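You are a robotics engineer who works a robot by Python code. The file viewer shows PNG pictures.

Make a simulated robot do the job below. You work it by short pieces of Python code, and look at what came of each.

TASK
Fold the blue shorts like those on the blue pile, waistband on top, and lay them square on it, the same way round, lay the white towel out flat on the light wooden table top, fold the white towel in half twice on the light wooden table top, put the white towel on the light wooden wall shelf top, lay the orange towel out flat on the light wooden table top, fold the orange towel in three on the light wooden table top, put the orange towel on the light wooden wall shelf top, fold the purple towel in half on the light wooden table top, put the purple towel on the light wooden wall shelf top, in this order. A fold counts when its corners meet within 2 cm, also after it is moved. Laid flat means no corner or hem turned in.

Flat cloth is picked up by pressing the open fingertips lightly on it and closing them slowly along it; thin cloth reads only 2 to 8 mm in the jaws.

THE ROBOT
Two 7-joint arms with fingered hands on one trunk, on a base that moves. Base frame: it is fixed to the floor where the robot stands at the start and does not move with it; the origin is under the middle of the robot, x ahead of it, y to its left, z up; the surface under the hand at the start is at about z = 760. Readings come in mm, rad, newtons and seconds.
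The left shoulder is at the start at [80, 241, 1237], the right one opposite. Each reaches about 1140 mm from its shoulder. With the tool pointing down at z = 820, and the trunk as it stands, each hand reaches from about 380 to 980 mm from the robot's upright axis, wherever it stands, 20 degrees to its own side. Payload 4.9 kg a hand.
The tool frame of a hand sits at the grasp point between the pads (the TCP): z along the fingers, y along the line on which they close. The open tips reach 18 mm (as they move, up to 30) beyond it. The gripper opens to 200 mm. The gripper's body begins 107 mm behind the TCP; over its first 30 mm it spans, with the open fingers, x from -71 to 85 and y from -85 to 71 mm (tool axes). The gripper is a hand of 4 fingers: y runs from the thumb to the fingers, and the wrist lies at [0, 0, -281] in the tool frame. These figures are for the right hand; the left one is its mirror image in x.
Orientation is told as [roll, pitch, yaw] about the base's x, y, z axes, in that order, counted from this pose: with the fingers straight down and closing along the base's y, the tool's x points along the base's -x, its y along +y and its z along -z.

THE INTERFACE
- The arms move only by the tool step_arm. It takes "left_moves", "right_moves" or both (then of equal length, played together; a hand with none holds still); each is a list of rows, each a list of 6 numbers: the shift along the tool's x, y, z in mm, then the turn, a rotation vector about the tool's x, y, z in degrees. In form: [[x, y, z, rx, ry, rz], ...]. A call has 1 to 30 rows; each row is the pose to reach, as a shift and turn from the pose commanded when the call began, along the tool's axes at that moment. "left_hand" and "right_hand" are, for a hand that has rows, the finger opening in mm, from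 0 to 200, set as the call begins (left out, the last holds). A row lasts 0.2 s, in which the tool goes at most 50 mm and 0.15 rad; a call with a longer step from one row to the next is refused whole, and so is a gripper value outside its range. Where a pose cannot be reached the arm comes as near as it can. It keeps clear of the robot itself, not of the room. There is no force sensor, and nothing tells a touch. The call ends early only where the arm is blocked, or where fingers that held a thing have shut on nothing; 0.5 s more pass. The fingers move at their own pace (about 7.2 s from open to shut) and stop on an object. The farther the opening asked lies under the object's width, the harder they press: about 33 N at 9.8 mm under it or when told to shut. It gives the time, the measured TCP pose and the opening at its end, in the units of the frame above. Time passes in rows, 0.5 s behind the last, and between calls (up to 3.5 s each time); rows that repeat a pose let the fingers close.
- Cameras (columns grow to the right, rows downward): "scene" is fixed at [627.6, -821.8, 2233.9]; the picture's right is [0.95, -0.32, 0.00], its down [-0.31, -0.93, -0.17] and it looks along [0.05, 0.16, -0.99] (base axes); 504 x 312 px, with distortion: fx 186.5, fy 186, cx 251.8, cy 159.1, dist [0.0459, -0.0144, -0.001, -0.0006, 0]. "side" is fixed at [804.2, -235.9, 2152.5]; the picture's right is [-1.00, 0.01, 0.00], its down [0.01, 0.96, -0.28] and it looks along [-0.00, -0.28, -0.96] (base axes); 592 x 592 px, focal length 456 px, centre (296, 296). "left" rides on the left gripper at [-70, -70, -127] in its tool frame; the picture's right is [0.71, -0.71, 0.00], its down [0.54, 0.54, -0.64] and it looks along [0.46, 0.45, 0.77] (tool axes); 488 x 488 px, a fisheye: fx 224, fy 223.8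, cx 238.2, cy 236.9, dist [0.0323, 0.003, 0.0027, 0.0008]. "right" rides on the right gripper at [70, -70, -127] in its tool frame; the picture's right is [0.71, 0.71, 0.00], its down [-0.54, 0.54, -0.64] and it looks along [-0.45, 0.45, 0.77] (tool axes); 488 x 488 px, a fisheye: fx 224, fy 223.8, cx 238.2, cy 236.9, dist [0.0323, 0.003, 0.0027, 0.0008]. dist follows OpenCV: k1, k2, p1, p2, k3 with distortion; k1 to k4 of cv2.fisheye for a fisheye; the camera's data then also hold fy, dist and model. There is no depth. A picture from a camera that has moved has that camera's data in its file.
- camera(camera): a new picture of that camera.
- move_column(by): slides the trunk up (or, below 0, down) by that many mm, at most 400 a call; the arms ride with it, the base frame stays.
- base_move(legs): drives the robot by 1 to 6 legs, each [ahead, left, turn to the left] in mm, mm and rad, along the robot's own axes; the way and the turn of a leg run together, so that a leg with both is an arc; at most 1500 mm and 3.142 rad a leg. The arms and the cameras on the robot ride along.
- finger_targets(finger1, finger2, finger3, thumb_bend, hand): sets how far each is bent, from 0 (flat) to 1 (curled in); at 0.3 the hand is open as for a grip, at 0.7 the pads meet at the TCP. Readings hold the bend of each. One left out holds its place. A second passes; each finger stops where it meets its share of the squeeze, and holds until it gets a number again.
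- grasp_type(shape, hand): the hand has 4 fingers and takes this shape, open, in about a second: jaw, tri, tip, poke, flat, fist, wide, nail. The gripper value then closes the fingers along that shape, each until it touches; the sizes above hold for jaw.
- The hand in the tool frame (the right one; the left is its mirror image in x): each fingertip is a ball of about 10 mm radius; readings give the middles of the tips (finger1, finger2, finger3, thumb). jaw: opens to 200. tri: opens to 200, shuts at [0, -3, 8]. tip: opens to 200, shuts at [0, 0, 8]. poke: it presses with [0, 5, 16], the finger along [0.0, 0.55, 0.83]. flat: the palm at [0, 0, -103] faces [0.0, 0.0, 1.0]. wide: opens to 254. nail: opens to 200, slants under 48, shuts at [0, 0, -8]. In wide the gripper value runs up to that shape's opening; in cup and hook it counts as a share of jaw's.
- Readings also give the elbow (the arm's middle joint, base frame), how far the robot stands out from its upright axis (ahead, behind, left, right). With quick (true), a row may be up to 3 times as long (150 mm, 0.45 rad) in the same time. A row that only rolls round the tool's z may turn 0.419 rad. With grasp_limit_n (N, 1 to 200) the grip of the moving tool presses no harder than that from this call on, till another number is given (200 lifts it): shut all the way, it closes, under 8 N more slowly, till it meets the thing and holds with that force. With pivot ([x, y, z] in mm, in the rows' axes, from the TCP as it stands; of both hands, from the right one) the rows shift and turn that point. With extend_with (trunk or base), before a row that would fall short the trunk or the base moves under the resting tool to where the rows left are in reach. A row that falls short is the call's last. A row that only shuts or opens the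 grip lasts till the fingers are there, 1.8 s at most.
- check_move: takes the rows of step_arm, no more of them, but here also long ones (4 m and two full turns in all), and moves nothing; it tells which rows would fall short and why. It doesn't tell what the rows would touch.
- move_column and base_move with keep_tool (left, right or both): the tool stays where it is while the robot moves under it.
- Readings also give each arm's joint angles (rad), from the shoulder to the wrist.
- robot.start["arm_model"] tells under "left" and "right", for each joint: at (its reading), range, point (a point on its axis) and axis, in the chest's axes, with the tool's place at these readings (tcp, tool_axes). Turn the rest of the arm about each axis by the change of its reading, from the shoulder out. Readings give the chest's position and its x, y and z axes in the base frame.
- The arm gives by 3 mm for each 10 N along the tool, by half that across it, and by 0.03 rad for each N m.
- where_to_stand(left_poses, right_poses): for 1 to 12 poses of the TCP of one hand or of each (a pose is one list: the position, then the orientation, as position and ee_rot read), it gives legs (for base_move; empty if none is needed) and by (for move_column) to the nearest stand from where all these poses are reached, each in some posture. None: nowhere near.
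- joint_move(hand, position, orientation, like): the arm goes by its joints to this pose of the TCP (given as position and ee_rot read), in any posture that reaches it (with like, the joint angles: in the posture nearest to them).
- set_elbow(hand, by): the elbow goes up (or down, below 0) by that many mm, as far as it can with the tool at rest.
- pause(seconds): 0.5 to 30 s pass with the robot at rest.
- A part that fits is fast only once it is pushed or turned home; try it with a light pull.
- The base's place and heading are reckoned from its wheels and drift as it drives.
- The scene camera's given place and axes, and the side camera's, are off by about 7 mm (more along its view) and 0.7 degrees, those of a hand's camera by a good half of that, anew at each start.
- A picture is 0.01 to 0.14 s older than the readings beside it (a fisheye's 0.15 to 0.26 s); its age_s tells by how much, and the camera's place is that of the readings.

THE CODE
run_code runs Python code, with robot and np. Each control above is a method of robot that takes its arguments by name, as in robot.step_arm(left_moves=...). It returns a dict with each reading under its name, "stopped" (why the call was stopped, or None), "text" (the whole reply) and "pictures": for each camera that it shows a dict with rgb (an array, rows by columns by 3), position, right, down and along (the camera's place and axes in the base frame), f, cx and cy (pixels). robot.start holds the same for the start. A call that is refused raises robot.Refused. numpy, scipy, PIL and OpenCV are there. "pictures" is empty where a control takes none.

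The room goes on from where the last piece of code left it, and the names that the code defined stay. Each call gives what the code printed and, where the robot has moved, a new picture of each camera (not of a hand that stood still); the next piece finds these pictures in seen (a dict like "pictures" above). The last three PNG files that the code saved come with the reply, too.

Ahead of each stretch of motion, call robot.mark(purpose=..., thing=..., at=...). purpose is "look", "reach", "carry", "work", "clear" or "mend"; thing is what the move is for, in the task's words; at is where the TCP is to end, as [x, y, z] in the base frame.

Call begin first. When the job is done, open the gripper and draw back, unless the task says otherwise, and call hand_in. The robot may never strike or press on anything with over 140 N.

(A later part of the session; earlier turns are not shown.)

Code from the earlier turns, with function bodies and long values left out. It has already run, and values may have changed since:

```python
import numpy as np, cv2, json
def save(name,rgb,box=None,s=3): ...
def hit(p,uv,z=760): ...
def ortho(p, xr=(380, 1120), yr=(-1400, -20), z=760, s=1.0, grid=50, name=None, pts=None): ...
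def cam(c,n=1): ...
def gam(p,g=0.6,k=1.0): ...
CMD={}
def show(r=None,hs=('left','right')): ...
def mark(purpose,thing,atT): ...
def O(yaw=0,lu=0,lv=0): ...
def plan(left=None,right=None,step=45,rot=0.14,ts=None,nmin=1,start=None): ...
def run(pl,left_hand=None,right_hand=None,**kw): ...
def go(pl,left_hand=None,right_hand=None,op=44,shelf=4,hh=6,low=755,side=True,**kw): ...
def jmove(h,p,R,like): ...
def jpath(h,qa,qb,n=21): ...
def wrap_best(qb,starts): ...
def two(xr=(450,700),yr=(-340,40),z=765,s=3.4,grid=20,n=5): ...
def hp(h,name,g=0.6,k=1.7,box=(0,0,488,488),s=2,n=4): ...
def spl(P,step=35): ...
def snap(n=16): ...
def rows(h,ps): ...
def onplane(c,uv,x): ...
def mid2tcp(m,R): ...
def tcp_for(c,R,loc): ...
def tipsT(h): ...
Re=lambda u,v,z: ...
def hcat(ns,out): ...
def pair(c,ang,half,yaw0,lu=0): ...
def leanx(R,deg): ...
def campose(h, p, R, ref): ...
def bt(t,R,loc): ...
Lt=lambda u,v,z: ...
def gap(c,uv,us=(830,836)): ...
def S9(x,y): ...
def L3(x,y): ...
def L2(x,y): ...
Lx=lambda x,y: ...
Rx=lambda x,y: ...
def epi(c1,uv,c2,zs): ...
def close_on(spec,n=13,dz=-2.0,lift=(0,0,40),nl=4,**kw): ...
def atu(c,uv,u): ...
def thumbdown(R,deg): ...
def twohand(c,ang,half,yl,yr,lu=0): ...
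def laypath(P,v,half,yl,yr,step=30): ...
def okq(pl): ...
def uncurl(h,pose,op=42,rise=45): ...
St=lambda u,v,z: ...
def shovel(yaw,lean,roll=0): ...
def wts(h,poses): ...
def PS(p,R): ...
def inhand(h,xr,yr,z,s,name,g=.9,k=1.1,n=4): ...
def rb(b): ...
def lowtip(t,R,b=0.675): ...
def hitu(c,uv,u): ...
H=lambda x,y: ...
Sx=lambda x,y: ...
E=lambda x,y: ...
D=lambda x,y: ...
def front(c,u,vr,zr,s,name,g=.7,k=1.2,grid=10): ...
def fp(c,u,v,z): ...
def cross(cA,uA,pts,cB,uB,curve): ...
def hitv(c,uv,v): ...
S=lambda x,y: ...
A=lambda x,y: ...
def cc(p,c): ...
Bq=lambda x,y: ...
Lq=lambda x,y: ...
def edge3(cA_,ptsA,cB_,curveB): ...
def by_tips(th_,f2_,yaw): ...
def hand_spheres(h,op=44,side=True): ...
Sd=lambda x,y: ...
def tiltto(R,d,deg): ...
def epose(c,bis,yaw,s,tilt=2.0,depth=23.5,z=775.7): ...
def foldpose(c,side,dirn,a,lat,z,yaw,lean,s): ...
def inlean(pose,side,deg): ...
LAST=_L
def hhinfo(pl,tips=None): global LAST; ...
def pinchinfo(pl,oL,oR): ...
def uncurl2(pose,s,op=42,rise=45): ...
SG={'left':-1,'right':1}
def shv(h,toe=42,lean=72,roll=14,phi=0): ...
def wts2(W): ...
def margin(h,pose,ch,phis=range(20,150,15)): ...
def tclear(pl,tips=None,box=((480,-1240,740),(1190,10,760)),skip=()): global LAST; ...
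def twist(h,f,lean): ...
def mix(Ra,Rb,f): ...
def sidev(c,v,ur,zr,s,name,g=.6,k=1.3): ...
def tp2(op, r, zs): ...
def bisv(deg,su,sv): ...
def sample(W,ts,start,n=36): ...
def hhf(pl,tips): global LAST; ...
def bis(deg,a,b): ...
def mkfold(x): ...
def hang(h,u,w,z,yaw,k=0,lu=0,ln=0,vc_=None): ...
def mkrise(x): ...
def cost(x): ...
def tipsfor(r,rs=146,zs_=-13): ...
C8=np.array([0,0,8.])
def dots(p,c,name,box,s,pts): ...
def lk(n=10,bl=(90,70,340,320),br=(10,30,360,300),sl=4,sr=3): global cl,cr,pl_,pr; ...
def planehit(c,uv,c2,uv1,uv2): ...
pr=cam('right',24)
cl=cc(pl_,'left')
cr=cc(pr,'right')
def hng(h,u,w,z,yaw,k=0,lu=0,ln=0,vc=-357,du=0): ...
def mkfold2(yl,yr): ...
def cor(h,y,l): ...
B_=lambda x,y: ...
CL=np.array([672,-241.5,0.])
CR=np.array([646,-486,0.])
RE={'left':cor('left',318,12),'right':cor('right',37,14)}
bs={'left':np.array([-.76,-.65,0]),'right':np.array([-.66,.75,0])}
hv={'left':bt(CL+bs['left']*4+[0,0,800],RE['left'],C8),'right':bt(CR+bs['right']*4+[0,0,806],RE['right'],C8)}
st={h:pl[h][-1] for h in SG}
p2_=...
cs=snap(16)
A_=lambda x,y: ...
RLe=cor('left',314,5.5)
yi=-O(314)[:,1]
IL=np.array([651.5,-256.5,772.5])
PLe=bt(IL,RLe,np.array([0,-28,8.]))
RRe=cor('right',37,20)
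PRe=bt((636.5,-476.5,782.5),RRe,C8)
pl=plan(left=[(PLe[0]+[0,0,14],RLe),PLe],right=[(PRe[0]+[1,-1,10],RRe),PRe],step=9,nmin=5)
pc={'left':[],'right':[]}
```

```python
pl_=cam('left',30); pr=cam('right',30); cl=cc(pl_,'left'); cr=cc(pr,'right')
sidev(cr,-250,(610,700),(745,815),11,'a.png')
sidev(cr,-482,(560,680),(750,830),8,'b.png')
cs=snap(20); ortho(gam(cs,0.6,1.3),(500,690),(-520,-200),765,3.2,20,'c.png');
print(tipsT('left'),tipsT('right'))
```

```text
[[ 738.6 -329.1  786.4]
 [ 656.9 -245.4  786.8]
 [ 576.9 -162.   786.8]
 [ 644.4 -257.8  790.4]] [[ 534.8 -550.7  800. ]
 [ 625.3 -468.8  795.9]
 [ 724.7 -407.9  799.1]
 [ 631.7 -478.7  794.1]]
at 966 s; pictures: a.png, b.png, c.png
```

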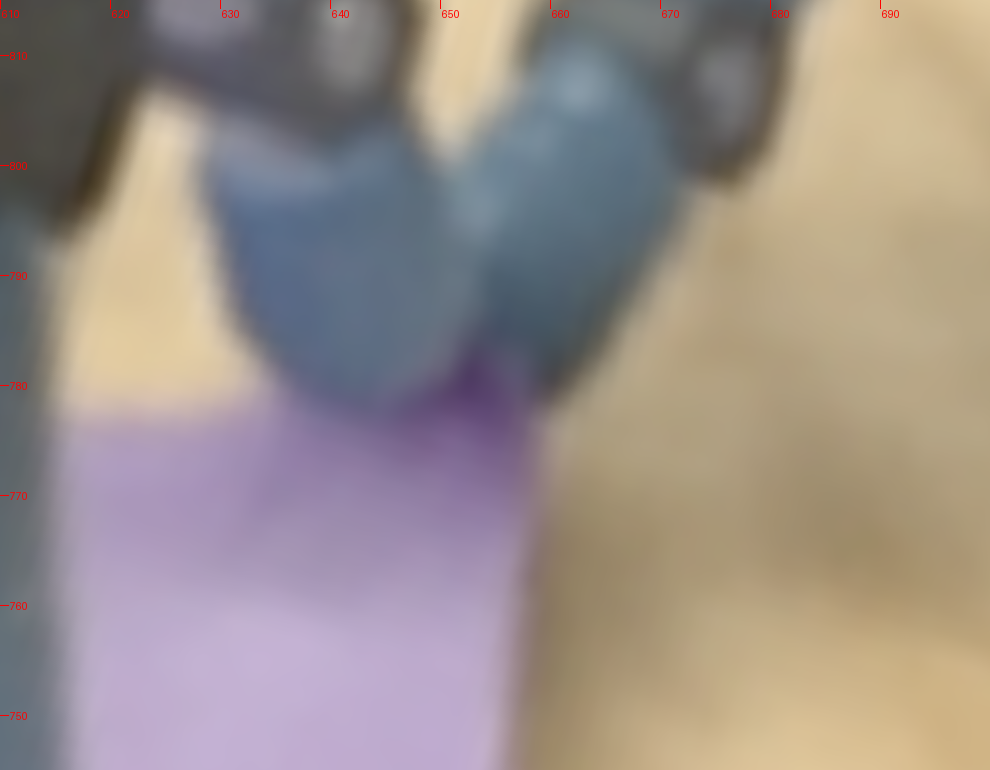

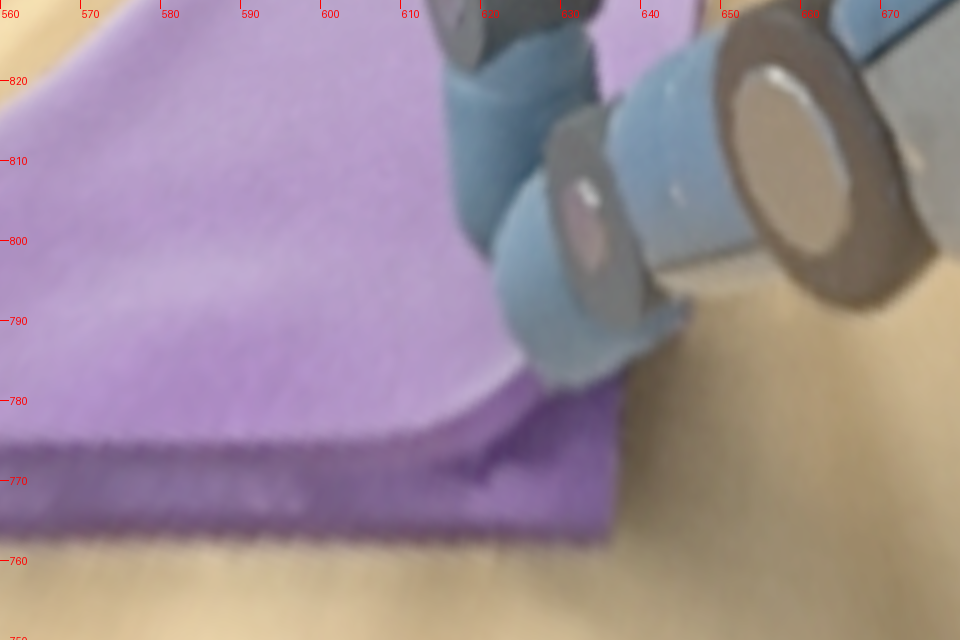

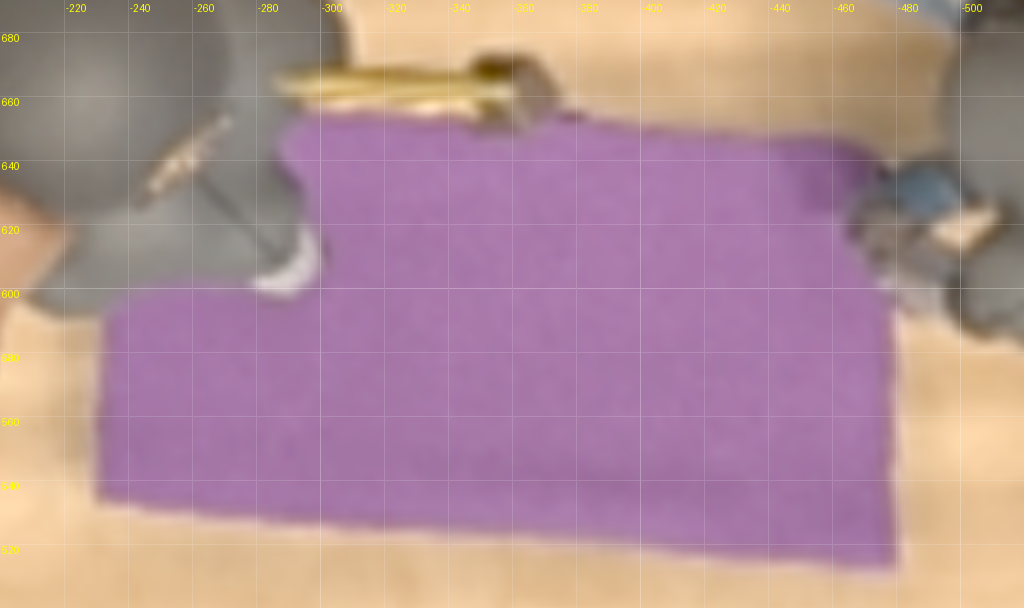

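```python
pl=plan(**{h:[(CMD[h][0]+[-9,0,18],CMD[h][1]),(CMD[h][0]+[-28,0,36],CMD[h][1])] for h in SG},step=10)
go(pl,side='now',hh=10); show()
lk(8,(130,0,400,290),(150,120,380,330),3.5,4.5)
sidev(cr,-482,(495,665),(750,850),6,'c.png')
```

```text
rows 6 lshelf=198@0 lwall=451@0 llow=788@0 rshelf=209@0 rwall=466@0 rlow=796@0 hh=59@0
t 969.7 base T [-110. -362.] 0.3 chest z 1244.5
left: T [ 630.2 -244.7  828.3] rpy [-12.5   0.2 -45.9] open 10.2 elbow [ 349.   61. 1093.] q [ 0.53  1.21 -1.41  1.36  1.4  -1.64  1.57] err [-0.2  0.3 -0.8]
   tips [[-116.5, -0.3, 6.3], [0.4, -0.9, 5.8], [114.5, 0.0, 6.2], [0.2, -18.9, 6.1]] [0.26, 0.73, 0.26, 0.64]
right: T [ 604.8 -479.7  841.7] rpy [19.8  0.  36.8] open 0.0 elbow [ 340. -825. 1125.] q [ 0.65  1.3  -1.55  1.45 -1.51  1.5   1.72] err [-0.3 -1.  -0.1]
   tips [[126.9, -0.4, 1.5], [0.5, 9.1, 9.4], [-127.6, 0.6, 0.8], [-0.4, -6.2, 8.0]] [0.18, 0.7, 0.18, 0.7]
at 970 s; pictures: scene, right, left, side, a.png, b.png, c.png
```

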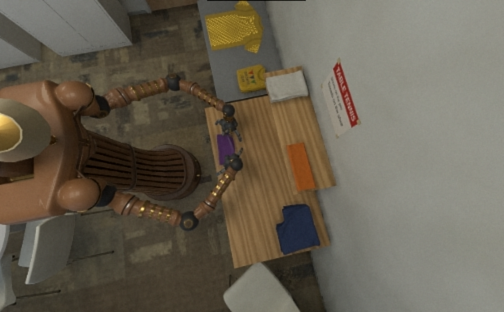

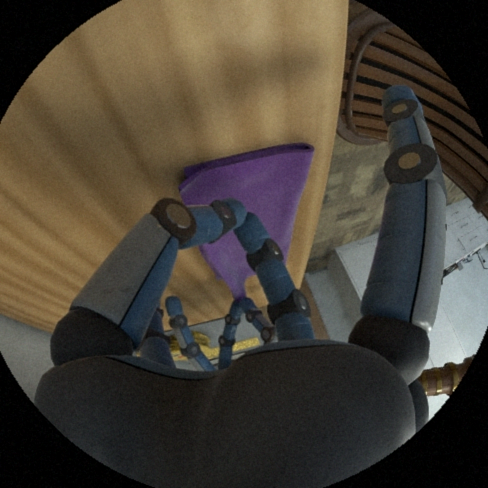

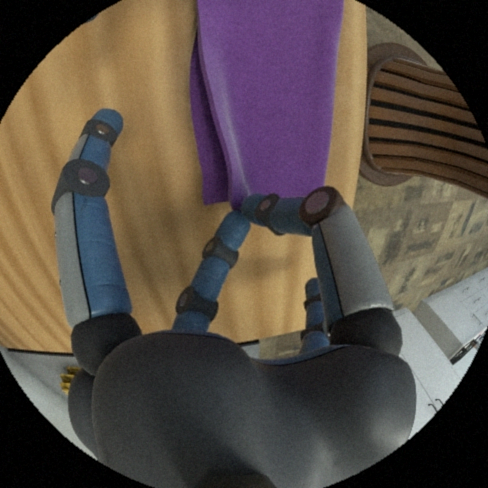

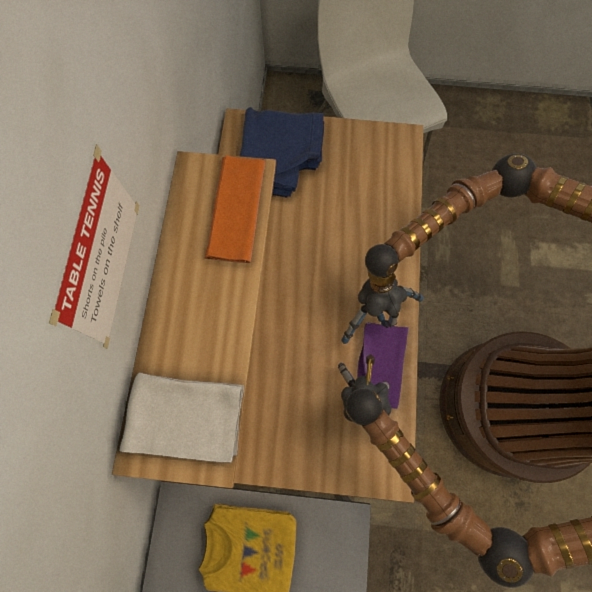

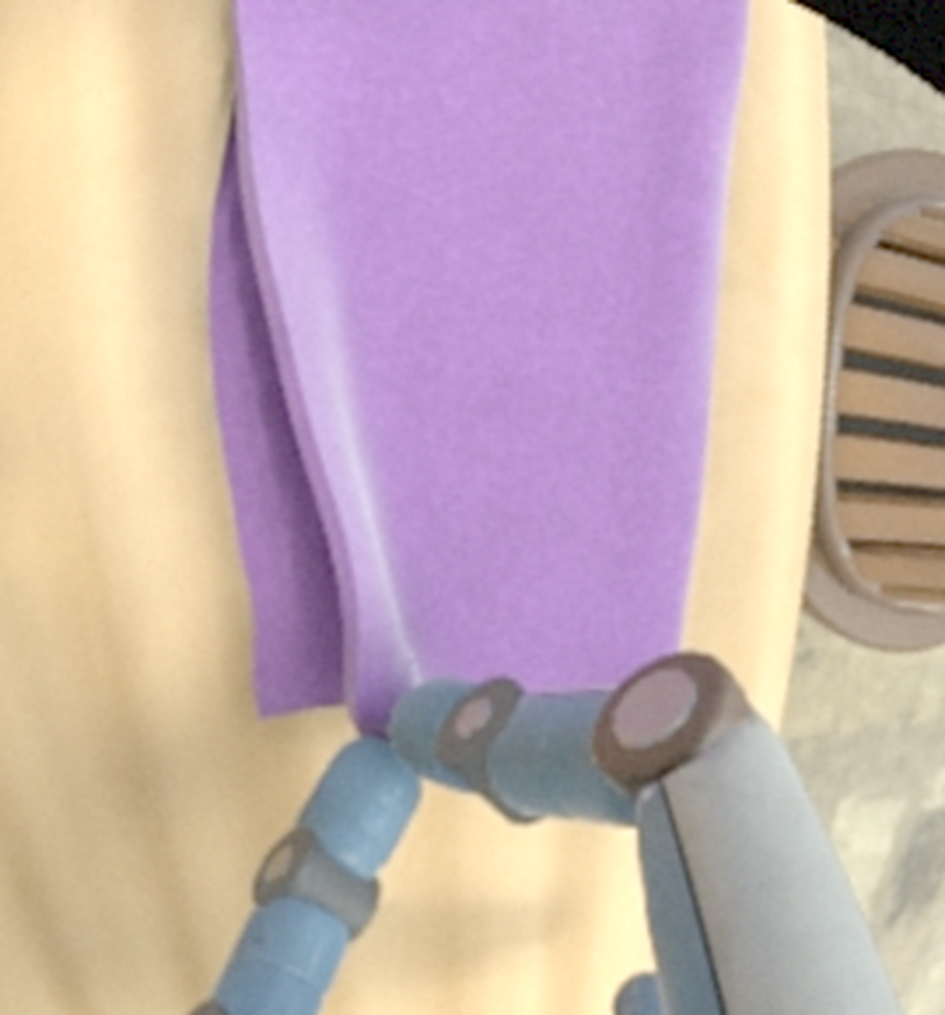

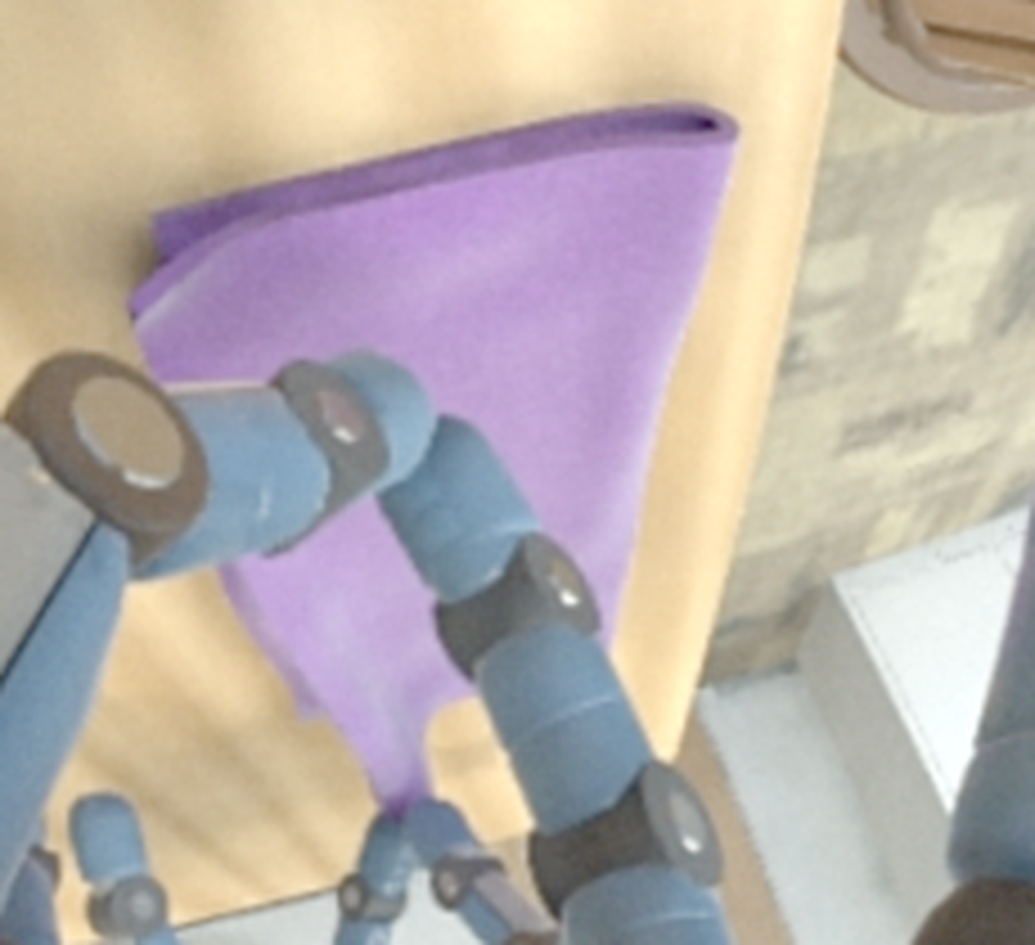

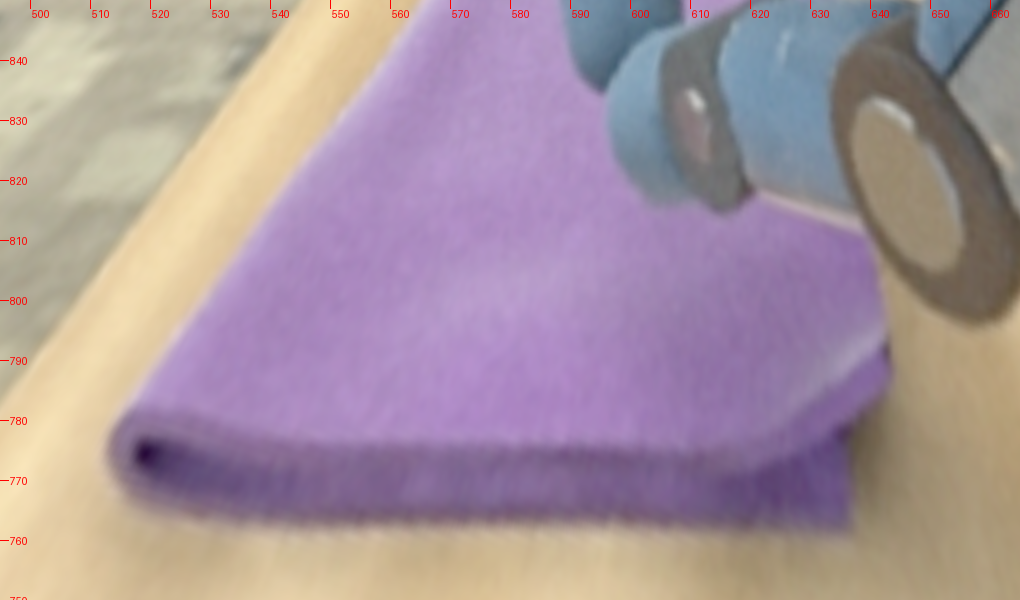

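```python
pl_=cam('left',8); cl=cc(pl_,'left'); cs=snap(10)
print('lower L',hit(cl,(130+260/3.5,717/3.5),763).round(1), tipsT('left'))
ortho(gam(cl,0.6,1.3),(490,680),(-420,-200),765,4.4,10,'a.png');
ortho(gam(cs,0.6,1.3),(490,680),(-520,-200),765,3.2,20,'c.png');
sidev(cr,-238,(495,680),(745,850),5.5,'b.png')
```

```text
lower L [ 653.2 -238.1  763. ] [[ 710.1 -329.5  821.7]
 [ 628.4 -245.9  822.8]
 [ 549.6 -163.4  822.7]
 [ 615.9 -258.3  826.4]]
at 970 s; pictures: a.png, c.png, b.png
```

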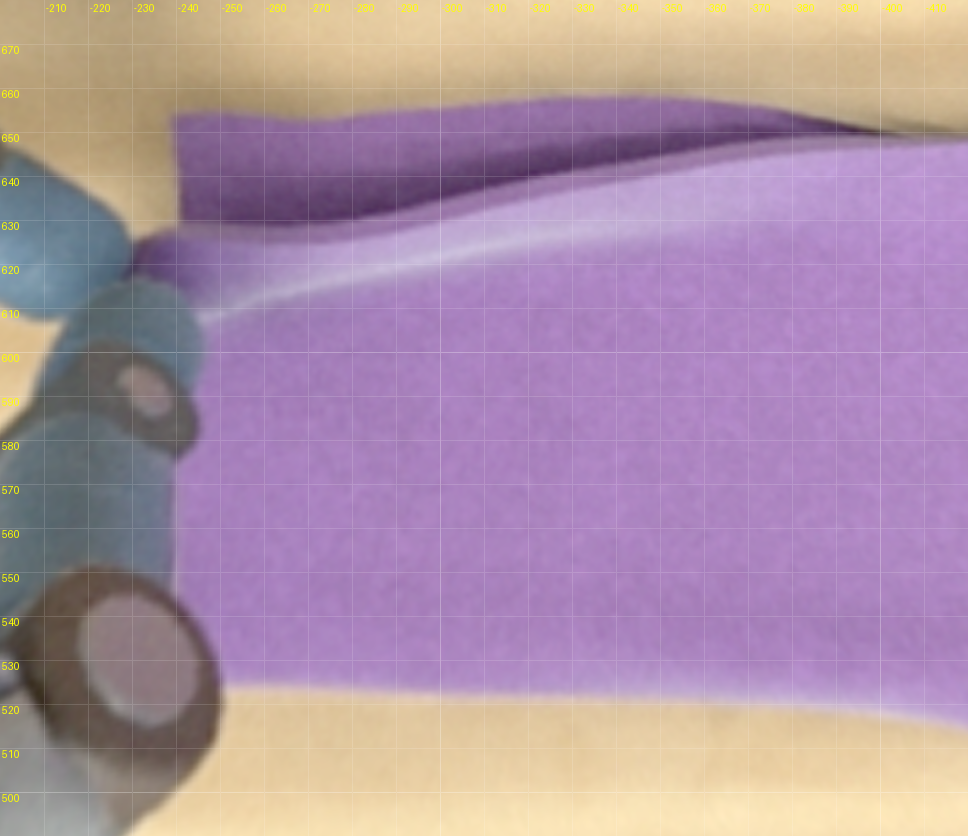

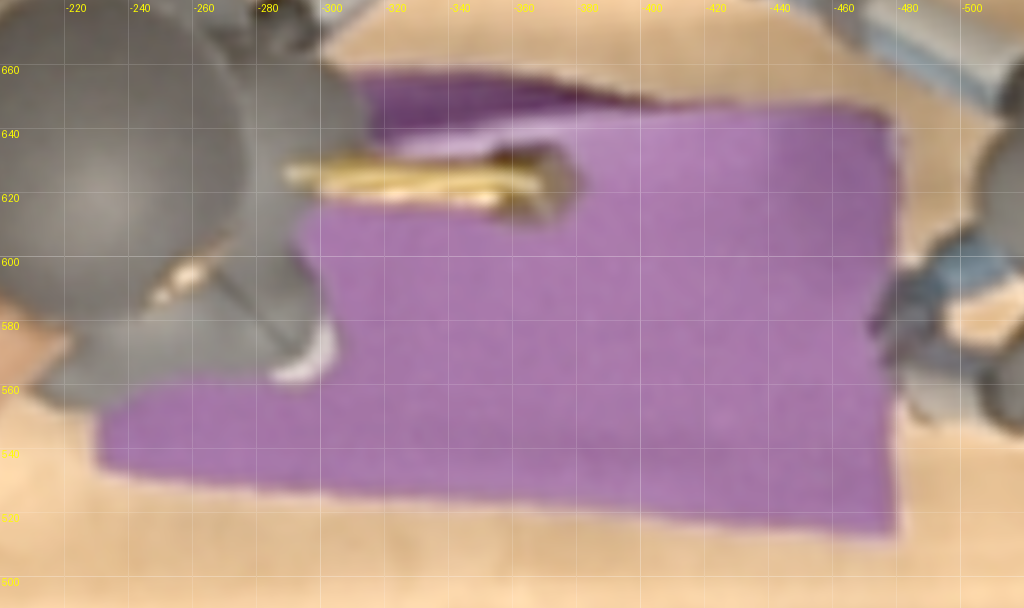

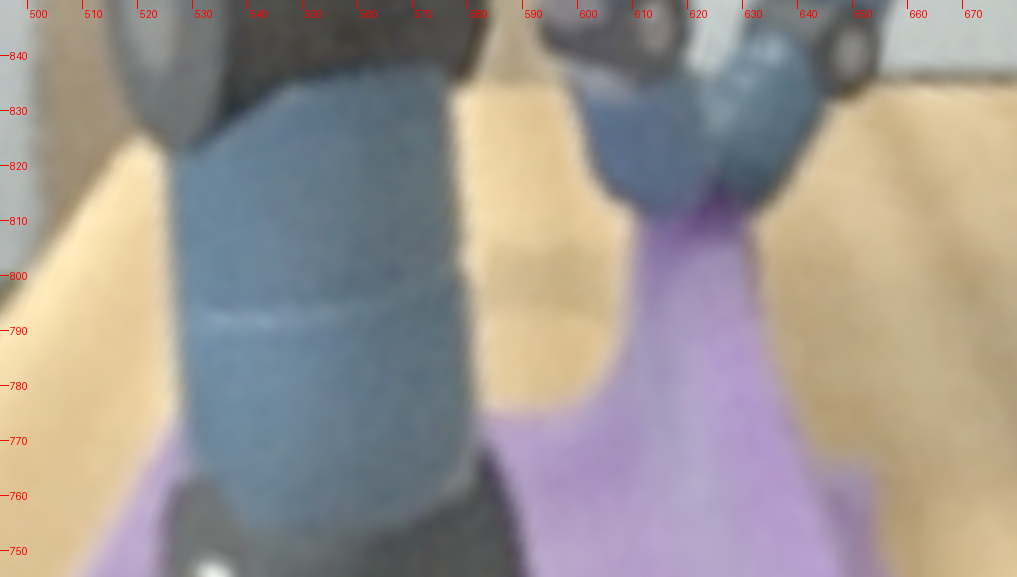

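```python
RRe=cor('right',39,30); yR=RRe[:,1]
Pc=np.array([633,-471,781.5]); PRe=bt(Pc,RRe,C8); TH25=np.array([0,-25,8.])
t0=PRe[0]+RRe@TH25; print('thumb at open',t0.round(1),'finger2',(PRe[0]+RRe@[0,25,8]).round(1))
t1=np.array([646.5,-487.5,773.]); oh=-np.array([yR[0],yR[1],0]); oh/=np.linalg.norm(oh)
pl=plan(right=[bt(t1+oh*4+[0,0,42],mix(CMD['right'][1],RRe,.6),TH25),bt(t1+oh*14+[0,0,16],RRe,TH25),bt(t1+oh*11+[0,0,2],RRe,TH25),bt(t1,RRe,TH25)],step=12,ts=[0,3.6,6,7.6,9.2])
pl2=dict(pl,left=[CMD['left']]*len(pl['right'])); T25={'left':LAST['left_fingertips'],'right':tipsfor(25)['right']}
print([x[0] for x in hhinfo(pl2,T25)],tclear(pl,T25))
go(pl,right_hand=30,side='now',hh=10); show(hs=('right',)); print(tipsT('right'))
pr=cam('right',10); cr=cc(pr,'right'); save('b.png',gam(pr,.55,1.35)['rgb'],(175,150,305,270),8)
```

```text
thumb at open [ 646.6 -487.8  769. ] finger2 [ 619.4 -454.2  794. ]
[52, 53, 55, 57, 58, 59, 63, 65, 65, 64, 61, 56, 54] {'right': [(55, 27), (55, 27), (53, 27), (50, 27), (46, 27), (41, 27), (31, 27), (20, 27), (12, 27), (5, 27), (4, 27), (3, 27), (3, 27)]}
rows 13 rshelf=169@7 rwall=424@7 rlow=778@11 hh=52@3
t 972.7 base T [-110. -362.] 0.3 chest z 1244.5
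right: T [ 634.4 -474.1  792. ] rpy [29.9 -0.1 39.1] open 31.0 elbow [ 354. -778. 1094.] q [ 0.54  1.22 -1.51  1.12 -1.4   1.53  1.44] err [-1.  -0.4 -0.4]
   tips [[143.3, -0.1, -10.4], [0.2, 24.8, 8.0], [-140.4, -0.7, -7.5], [0.4, -24.9, 8.8]] [0.0, 0.64, 0.0, 0.63]
[[ 526.5 -568.6  800.7]
 [ 618.2 -454.5  797.4]
 [ 746.1 -389.   798.4]
 [ 645.  -487.7  772. ]]
at 973 s; pictures: scene, right, side, b.png
```

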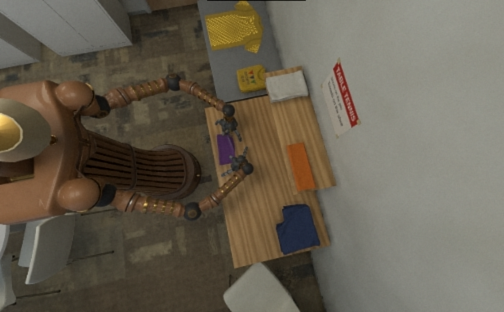

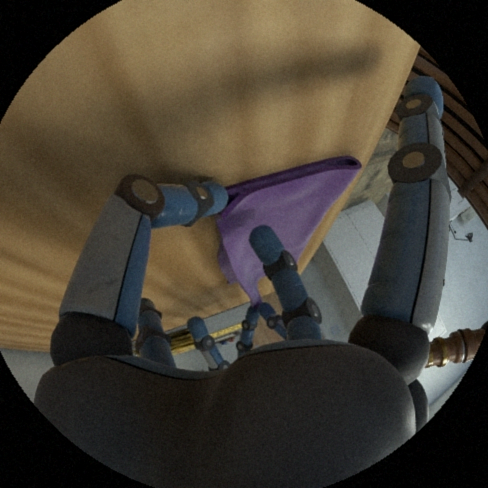

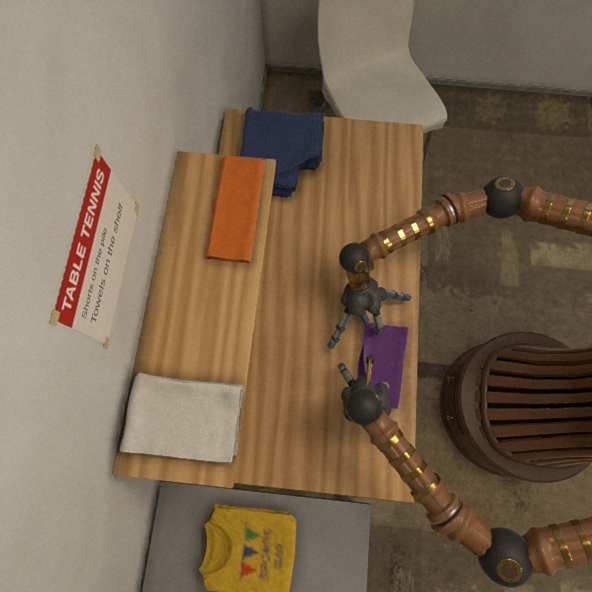

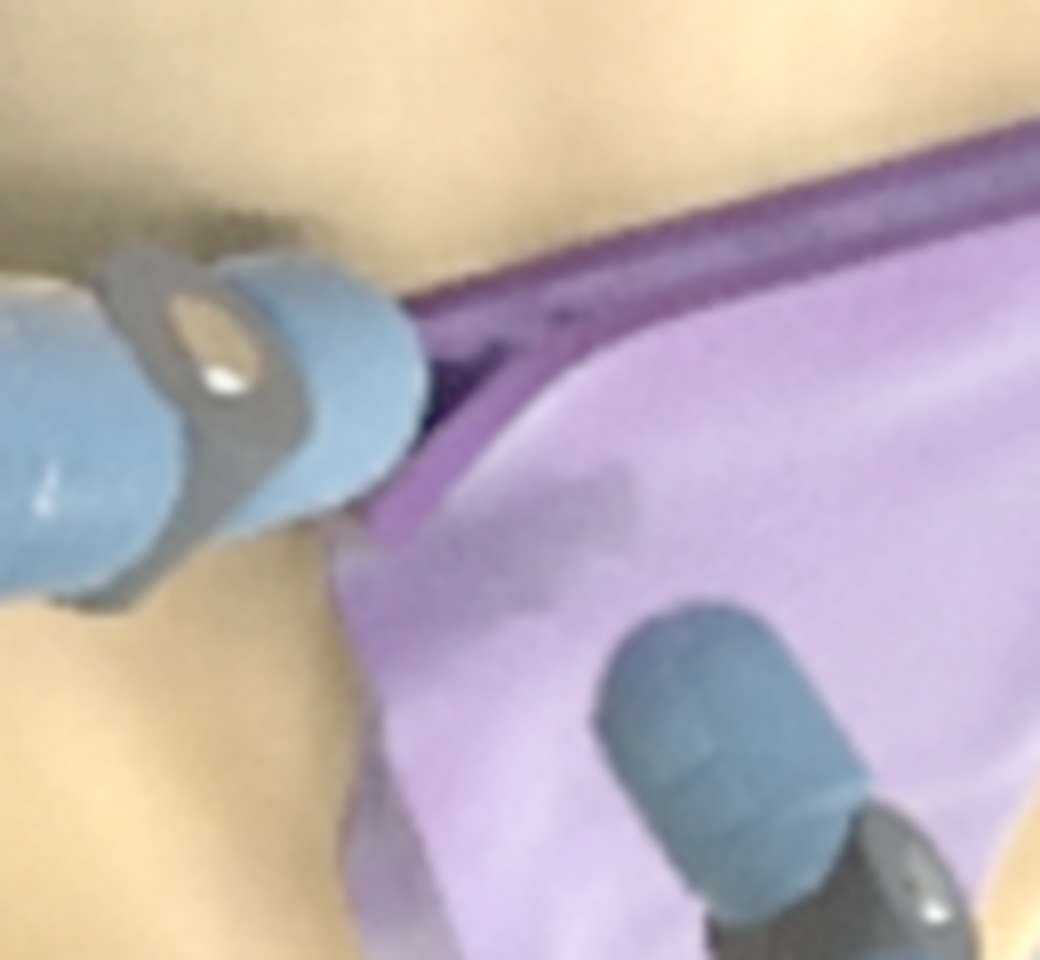

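```python
close_on({'right':(1,0,-1.5)},n=9,dz=-1.5,lift=(-14,2,26),nl=3); show(hs=('right',)); print(tipsT('right'))
pr=cam('right',6); cr=cc(pr,'right'); save('b.png',gam(pr,.55,1.35)['rgb'],(150,120,380,330),4.5)
```

```text
t 977.0 base T [-110. -362.] 0.3 chest z 1244.5
right: T [ 621.6 -472.2  814.5] rpy [29.8 -0.1 39. ] open 0.0 elbow [ 349. -794. 1101.] q [ 0.58  1.24 -1.51  1.21 -1.39  1.54  1.5 ] err [-0.7 -0.4 -0.8]
   tips [[123.6, -0.2, 3.4], [0.1, 5.4, 10.4], [-116.1, -0.4, 7.2], [0.4, -6.9, 9.5]] [0.18, 0.68, 0.26, 0.7]
[[ 524.6 -548.7  811.2]
 [ 615.4 -464.6  808.2]
 [ 709.9 -396.7  808.3]
 [ 622.2 -473.4  802.8]]
at 978 s; pictures: scene, right, side, b.png
```

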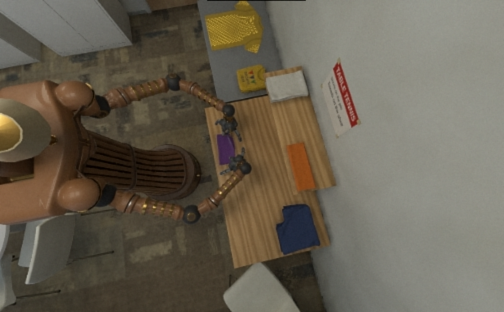

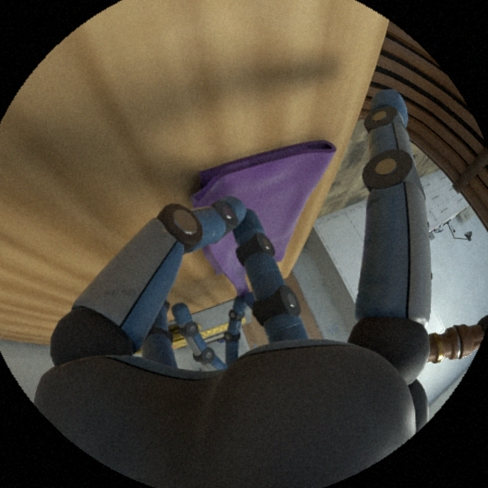

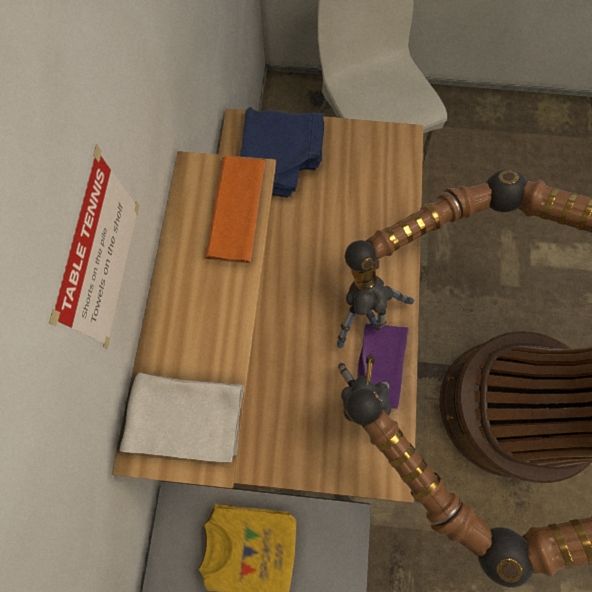

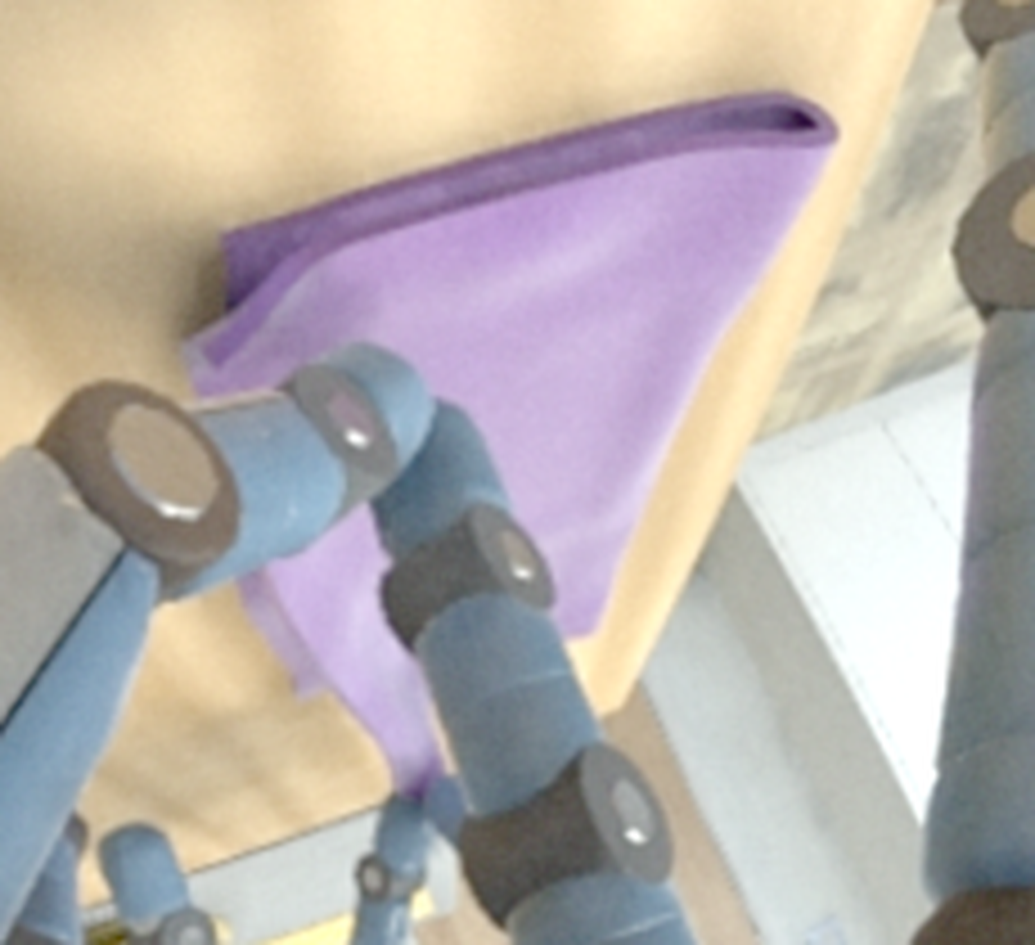

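```python
F2L=np.array(LAST['left_fingertips'][1]); F2R=np.array([0,25,8.])
PIN=np.array([646.5,-246,771.]); D0=np.array([568,-251,776.3]); D1=D0+[-19,1,0]
T25={'left':LAST['left_fingertips'],'right':tipsfor(25)['right']}
for yl,ll in((316,38),(325,40)):
  RLp=cor('left',yl,ll); PLp=bt(PIN,RLp,F2L)
  for toe,lean,roll in((35,45,3),(25,45,3),(45,45,3),(35,38,2),(25,52,3),(15,45,2)):
    R_=shv('right',toe,lean,roll); p={'left':[PLp]*2,'right':[bt(D0,R_,F2R),bt(D1,R_,F2R)]}
    print((yl,ll),(toe,lean,roll),hhinfo(p,T25),tclear(p,T25,skip=(12,13))['right'][0],tclear(p,T25,box=((510,-485,740),(660,-230,772)),skip=(11,12,13))['right'][0])
print(tclear({'left':[PLp]},T25,skip=(12,13)))
```

```text
(316, 38) (35, 45, 3) [(29, 26, 27), (46, 26, 27)] (12, 11) (8, 10)
(316, 38) (25, 45, 3) [(23, 26, 27), (40, 26, 27)] (12, 11) (8, 10)
(316, 38) (45, 45, 3) [(35, 26, 27), (48, 19, 27)] (12, 11) (8, 10)
(316, 38) (35, 38, 2) [(26, 25, 26), (42, 25, 26)] (18, 11) (16, 10)
(316, 38) (25, 52, 3) [(26, 26, 27), (44, 26, 27)] (6, 11) (0, 10)
(316, 38) (15, 45, 2) [(18, 26, 27), (35, 26, 27)] (12, 11) (9, 10)
(325, 40) (35, 45, 3) [(32, 26, 27), (42, 18, 27)] (12, 11) (8, 10)
(325, 40) (25, 45, 3) [(26, 26, 27), (43, 26, 27)] (12, 11) (8, 10)
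(325, 40) (45, 45, 3) [(38, 26, 27), (38, 19, 27)] (12, 11) (8, 10)
(325, 40) (35, 38, 2) [(29, 24, 25), (40, 19, 27)] (18, 11) (16, 10)
(325, 40) (25, 52, 3) [(29, 26, 27), (47, 26, 27)] (6, 11) (0, 10)
(325, 40) (15, 45, 2) [(20, 26, 27), (38, 26, 27)] (12, 11) (9, 10)
{'left': [(0, 6)]}
at 978 s; pictures: none, as the robot has not moved
```

```python
RLp=cor('left',318,38); PLp=bt(PIN,RLp,F2L); RDr=shv('right',42,41,3)
Wl=[bt((638,-247,812),mix(CMD['left'][1],RLp,.35),F2L),bt((646,-246,796),mix(CMD['left'][1],RLp,.75),F2L),bt(PIN+[0.5,0,12],RLp,F2L)]
Wr=[bt((575,-482,830),shv('right',-28,14,0),F2R),bt((515,-465,835),shv('right',12,20,1),F2R),bt((505,-380,828),shv('right',40,34,2),F2R),bt((535,-290,812),RDr,F2R),bt(D0+[-4,-4,20],RDr,F2R)]
pr_=plan(right=Wr,step=30,rot=0.145,ts=[0,1.2,2.6,4,5,5.8])['right']
pl={'right':pr_,'left':plan(left=Wl,nmin=len(pr_))['left']}
for h,P_ in(('left',PLp),('right',bt(D0,RDr,F2R))): pl[h]+=[(P_[0]+[0,0,dz],P_[1]) for dz in((6,1.5,0,0) if h=='left' else (16,13,12,12))]
print([x[0] for x in hhinfo(pl,T25)],min(tclear(pl,T25,box=((505,-490,740),(660,-225,790)))['right'][:-7]))
assert min(hhinfo(pl,T25))[0]>12
go(pl,right_hand=30,side='now',hh=10,low=750); show(); print(tipsT('left'),tipsT('right'))
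lk(8,(130,60,400,300),(110,110,380,330),3.7,3.8)
```

```text
[42, 40, 38, 36, 35, 35, 39, 49, 63, 59, 51, 56, 71, 90, 108, 124, 140, 138, 128, 120, 111, 102, 91, 77, 64, 54, 48, 44, 42, 40, 38, 37, 35, 34, 34, 34, 34] (-2, 27)
rows 37 lshelf=152@27 lwall=391@32 llow=766@35 rshelf=196@0 rwall=454@0 rlow=795@36 hh=35@36
t 986.0 base T [-110. -362.] 0.3 chest z 1244.4
left: T [ 650.2 -242.5  775.5] rpy [-37.8   0.  -42.1] open 10.6 elbow [ 365.   -7. 1070.] q [ 0.36  1.14 -1.27  0.76  1.67 -1.7   1.2 ] err [0.5 0.6 0.5]
   tips [[-116.5, -0.3, 6.3], [0.0, -2.0, 5.1], [114.5, 0.0, 6.2], [0.2, -18.9, 6.1]] [0.26, 0.73, 0.26, 0.64]
right: T [ 576.9 -240.5  810.4] rpy [-40.8   1.9 134.1] open 30.1 elbow [ 371. -762. 1122.] q [ 0.48  1.32 -1.88  1.91 -2.54  0.92  1.  ] err [-0.3  0.4 -0.3]
   tips [[145.9, -0.1, -13.3], [-0.3, 25.3, 8.8], [-146.2, -0.3, -12.5], [-0.1, -25.4, 8.0]] [0.0, 0.64, 0.0, 0.64]
[[ 734.  -323.5  770.7]
 [ 647.1 -246.   772.7]
 [ 562.6 -168.6  770.6]
 [ 637.5 -256.2  782.3]] [[ 671.9 -351.   825.3]
 [ 567.6 -250.2  787.2]
 [ 469.3 -140.8  815.2]
 [ 594.1 -223.2  820.9]]
at 986 s; pictures: scene, right, left, side, a.png, b.png
```

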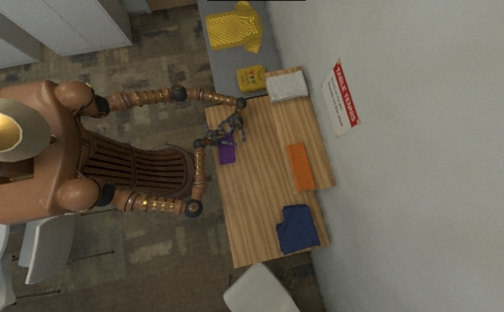

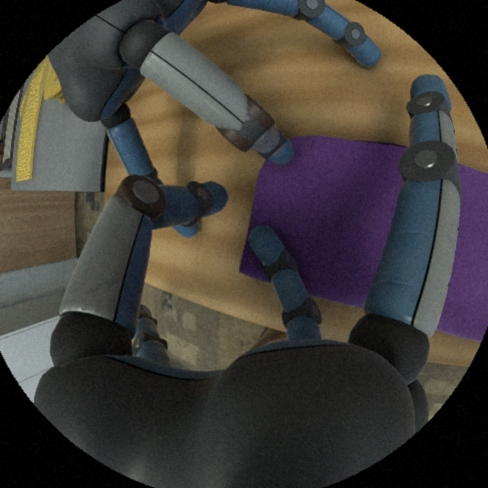

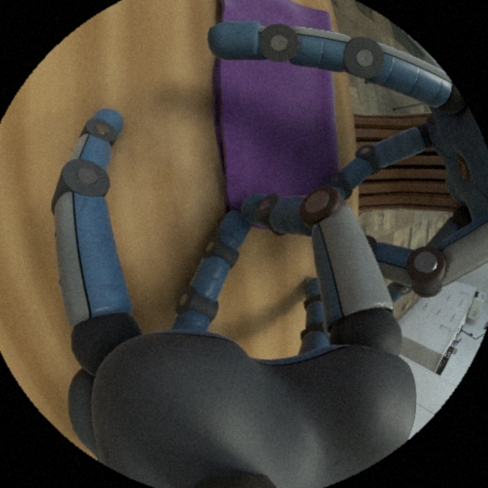

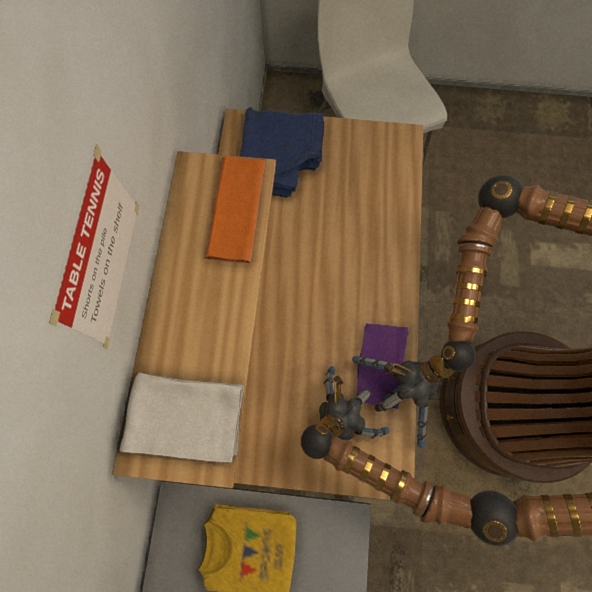

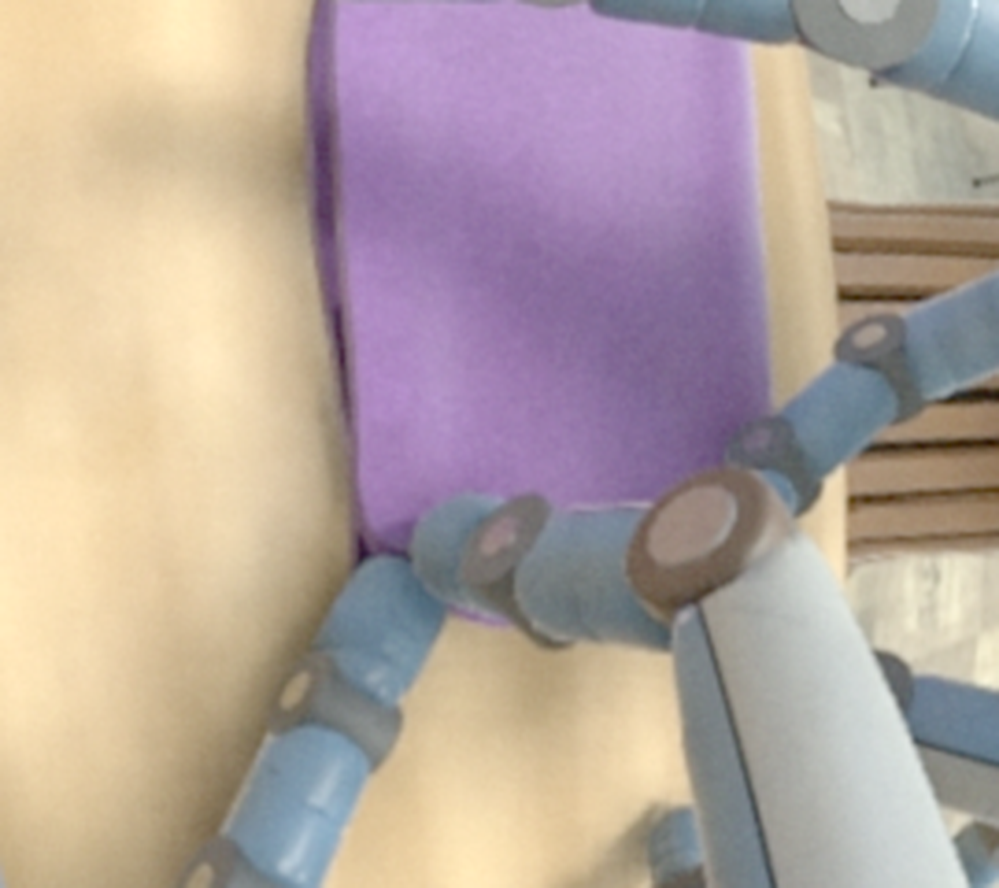

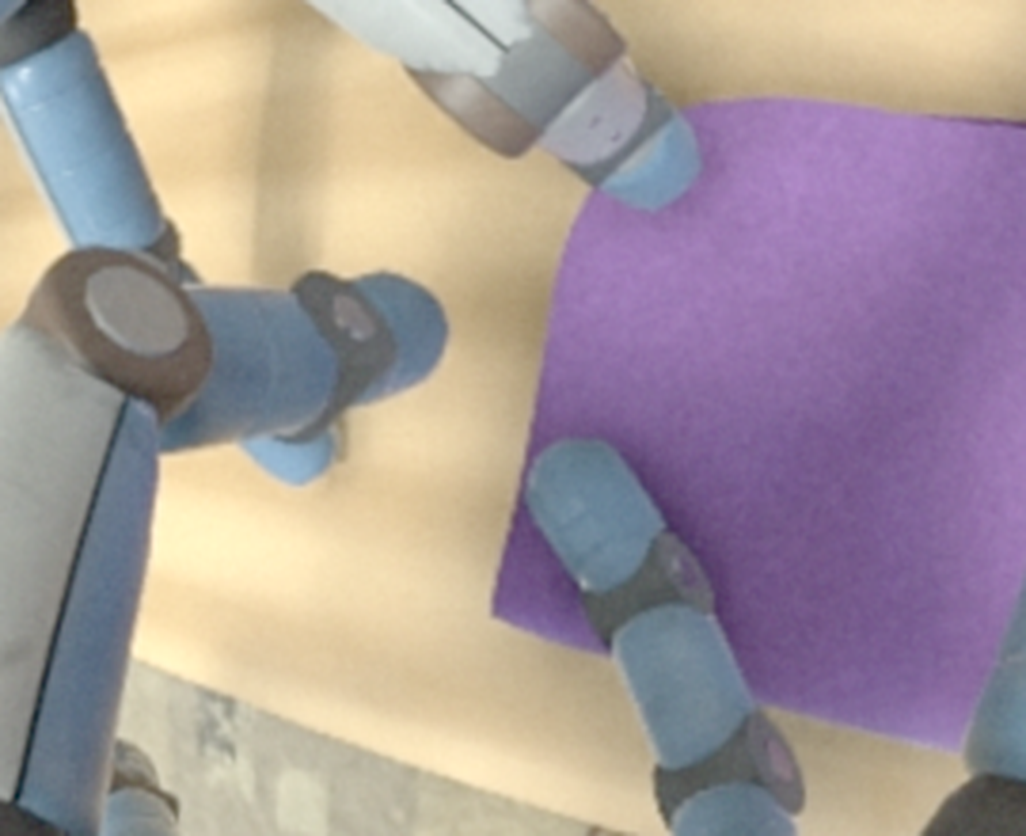

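```python
print(hit(cr,(110+497/3.8,110+615/3.8),768).round(1), cr['position'])
pl_=cam('left',10); pr=cam('right',10); cl=cc(pl_,'left'); cr=cc(pr,'right'); cs=snap(10)
ortho(gam(cl,0.6,1.3),(490,680),(-420,-200),767,4.4,10,'a.png');
ortho(gam(cr,0.6,1.3),(490,680),(-420,-200),767,4.4,10,'b.png');
ortho(gam(cs,0.6,1.3),(490,680),(-520,-200),765,3.2,20,'c.png');
```

```text
[ 526.5 -230.4  768. ] [ 597.96893078 -308.18134139  950.37245215]
at 986 s; pictures: a.png, b.png, c.png
```

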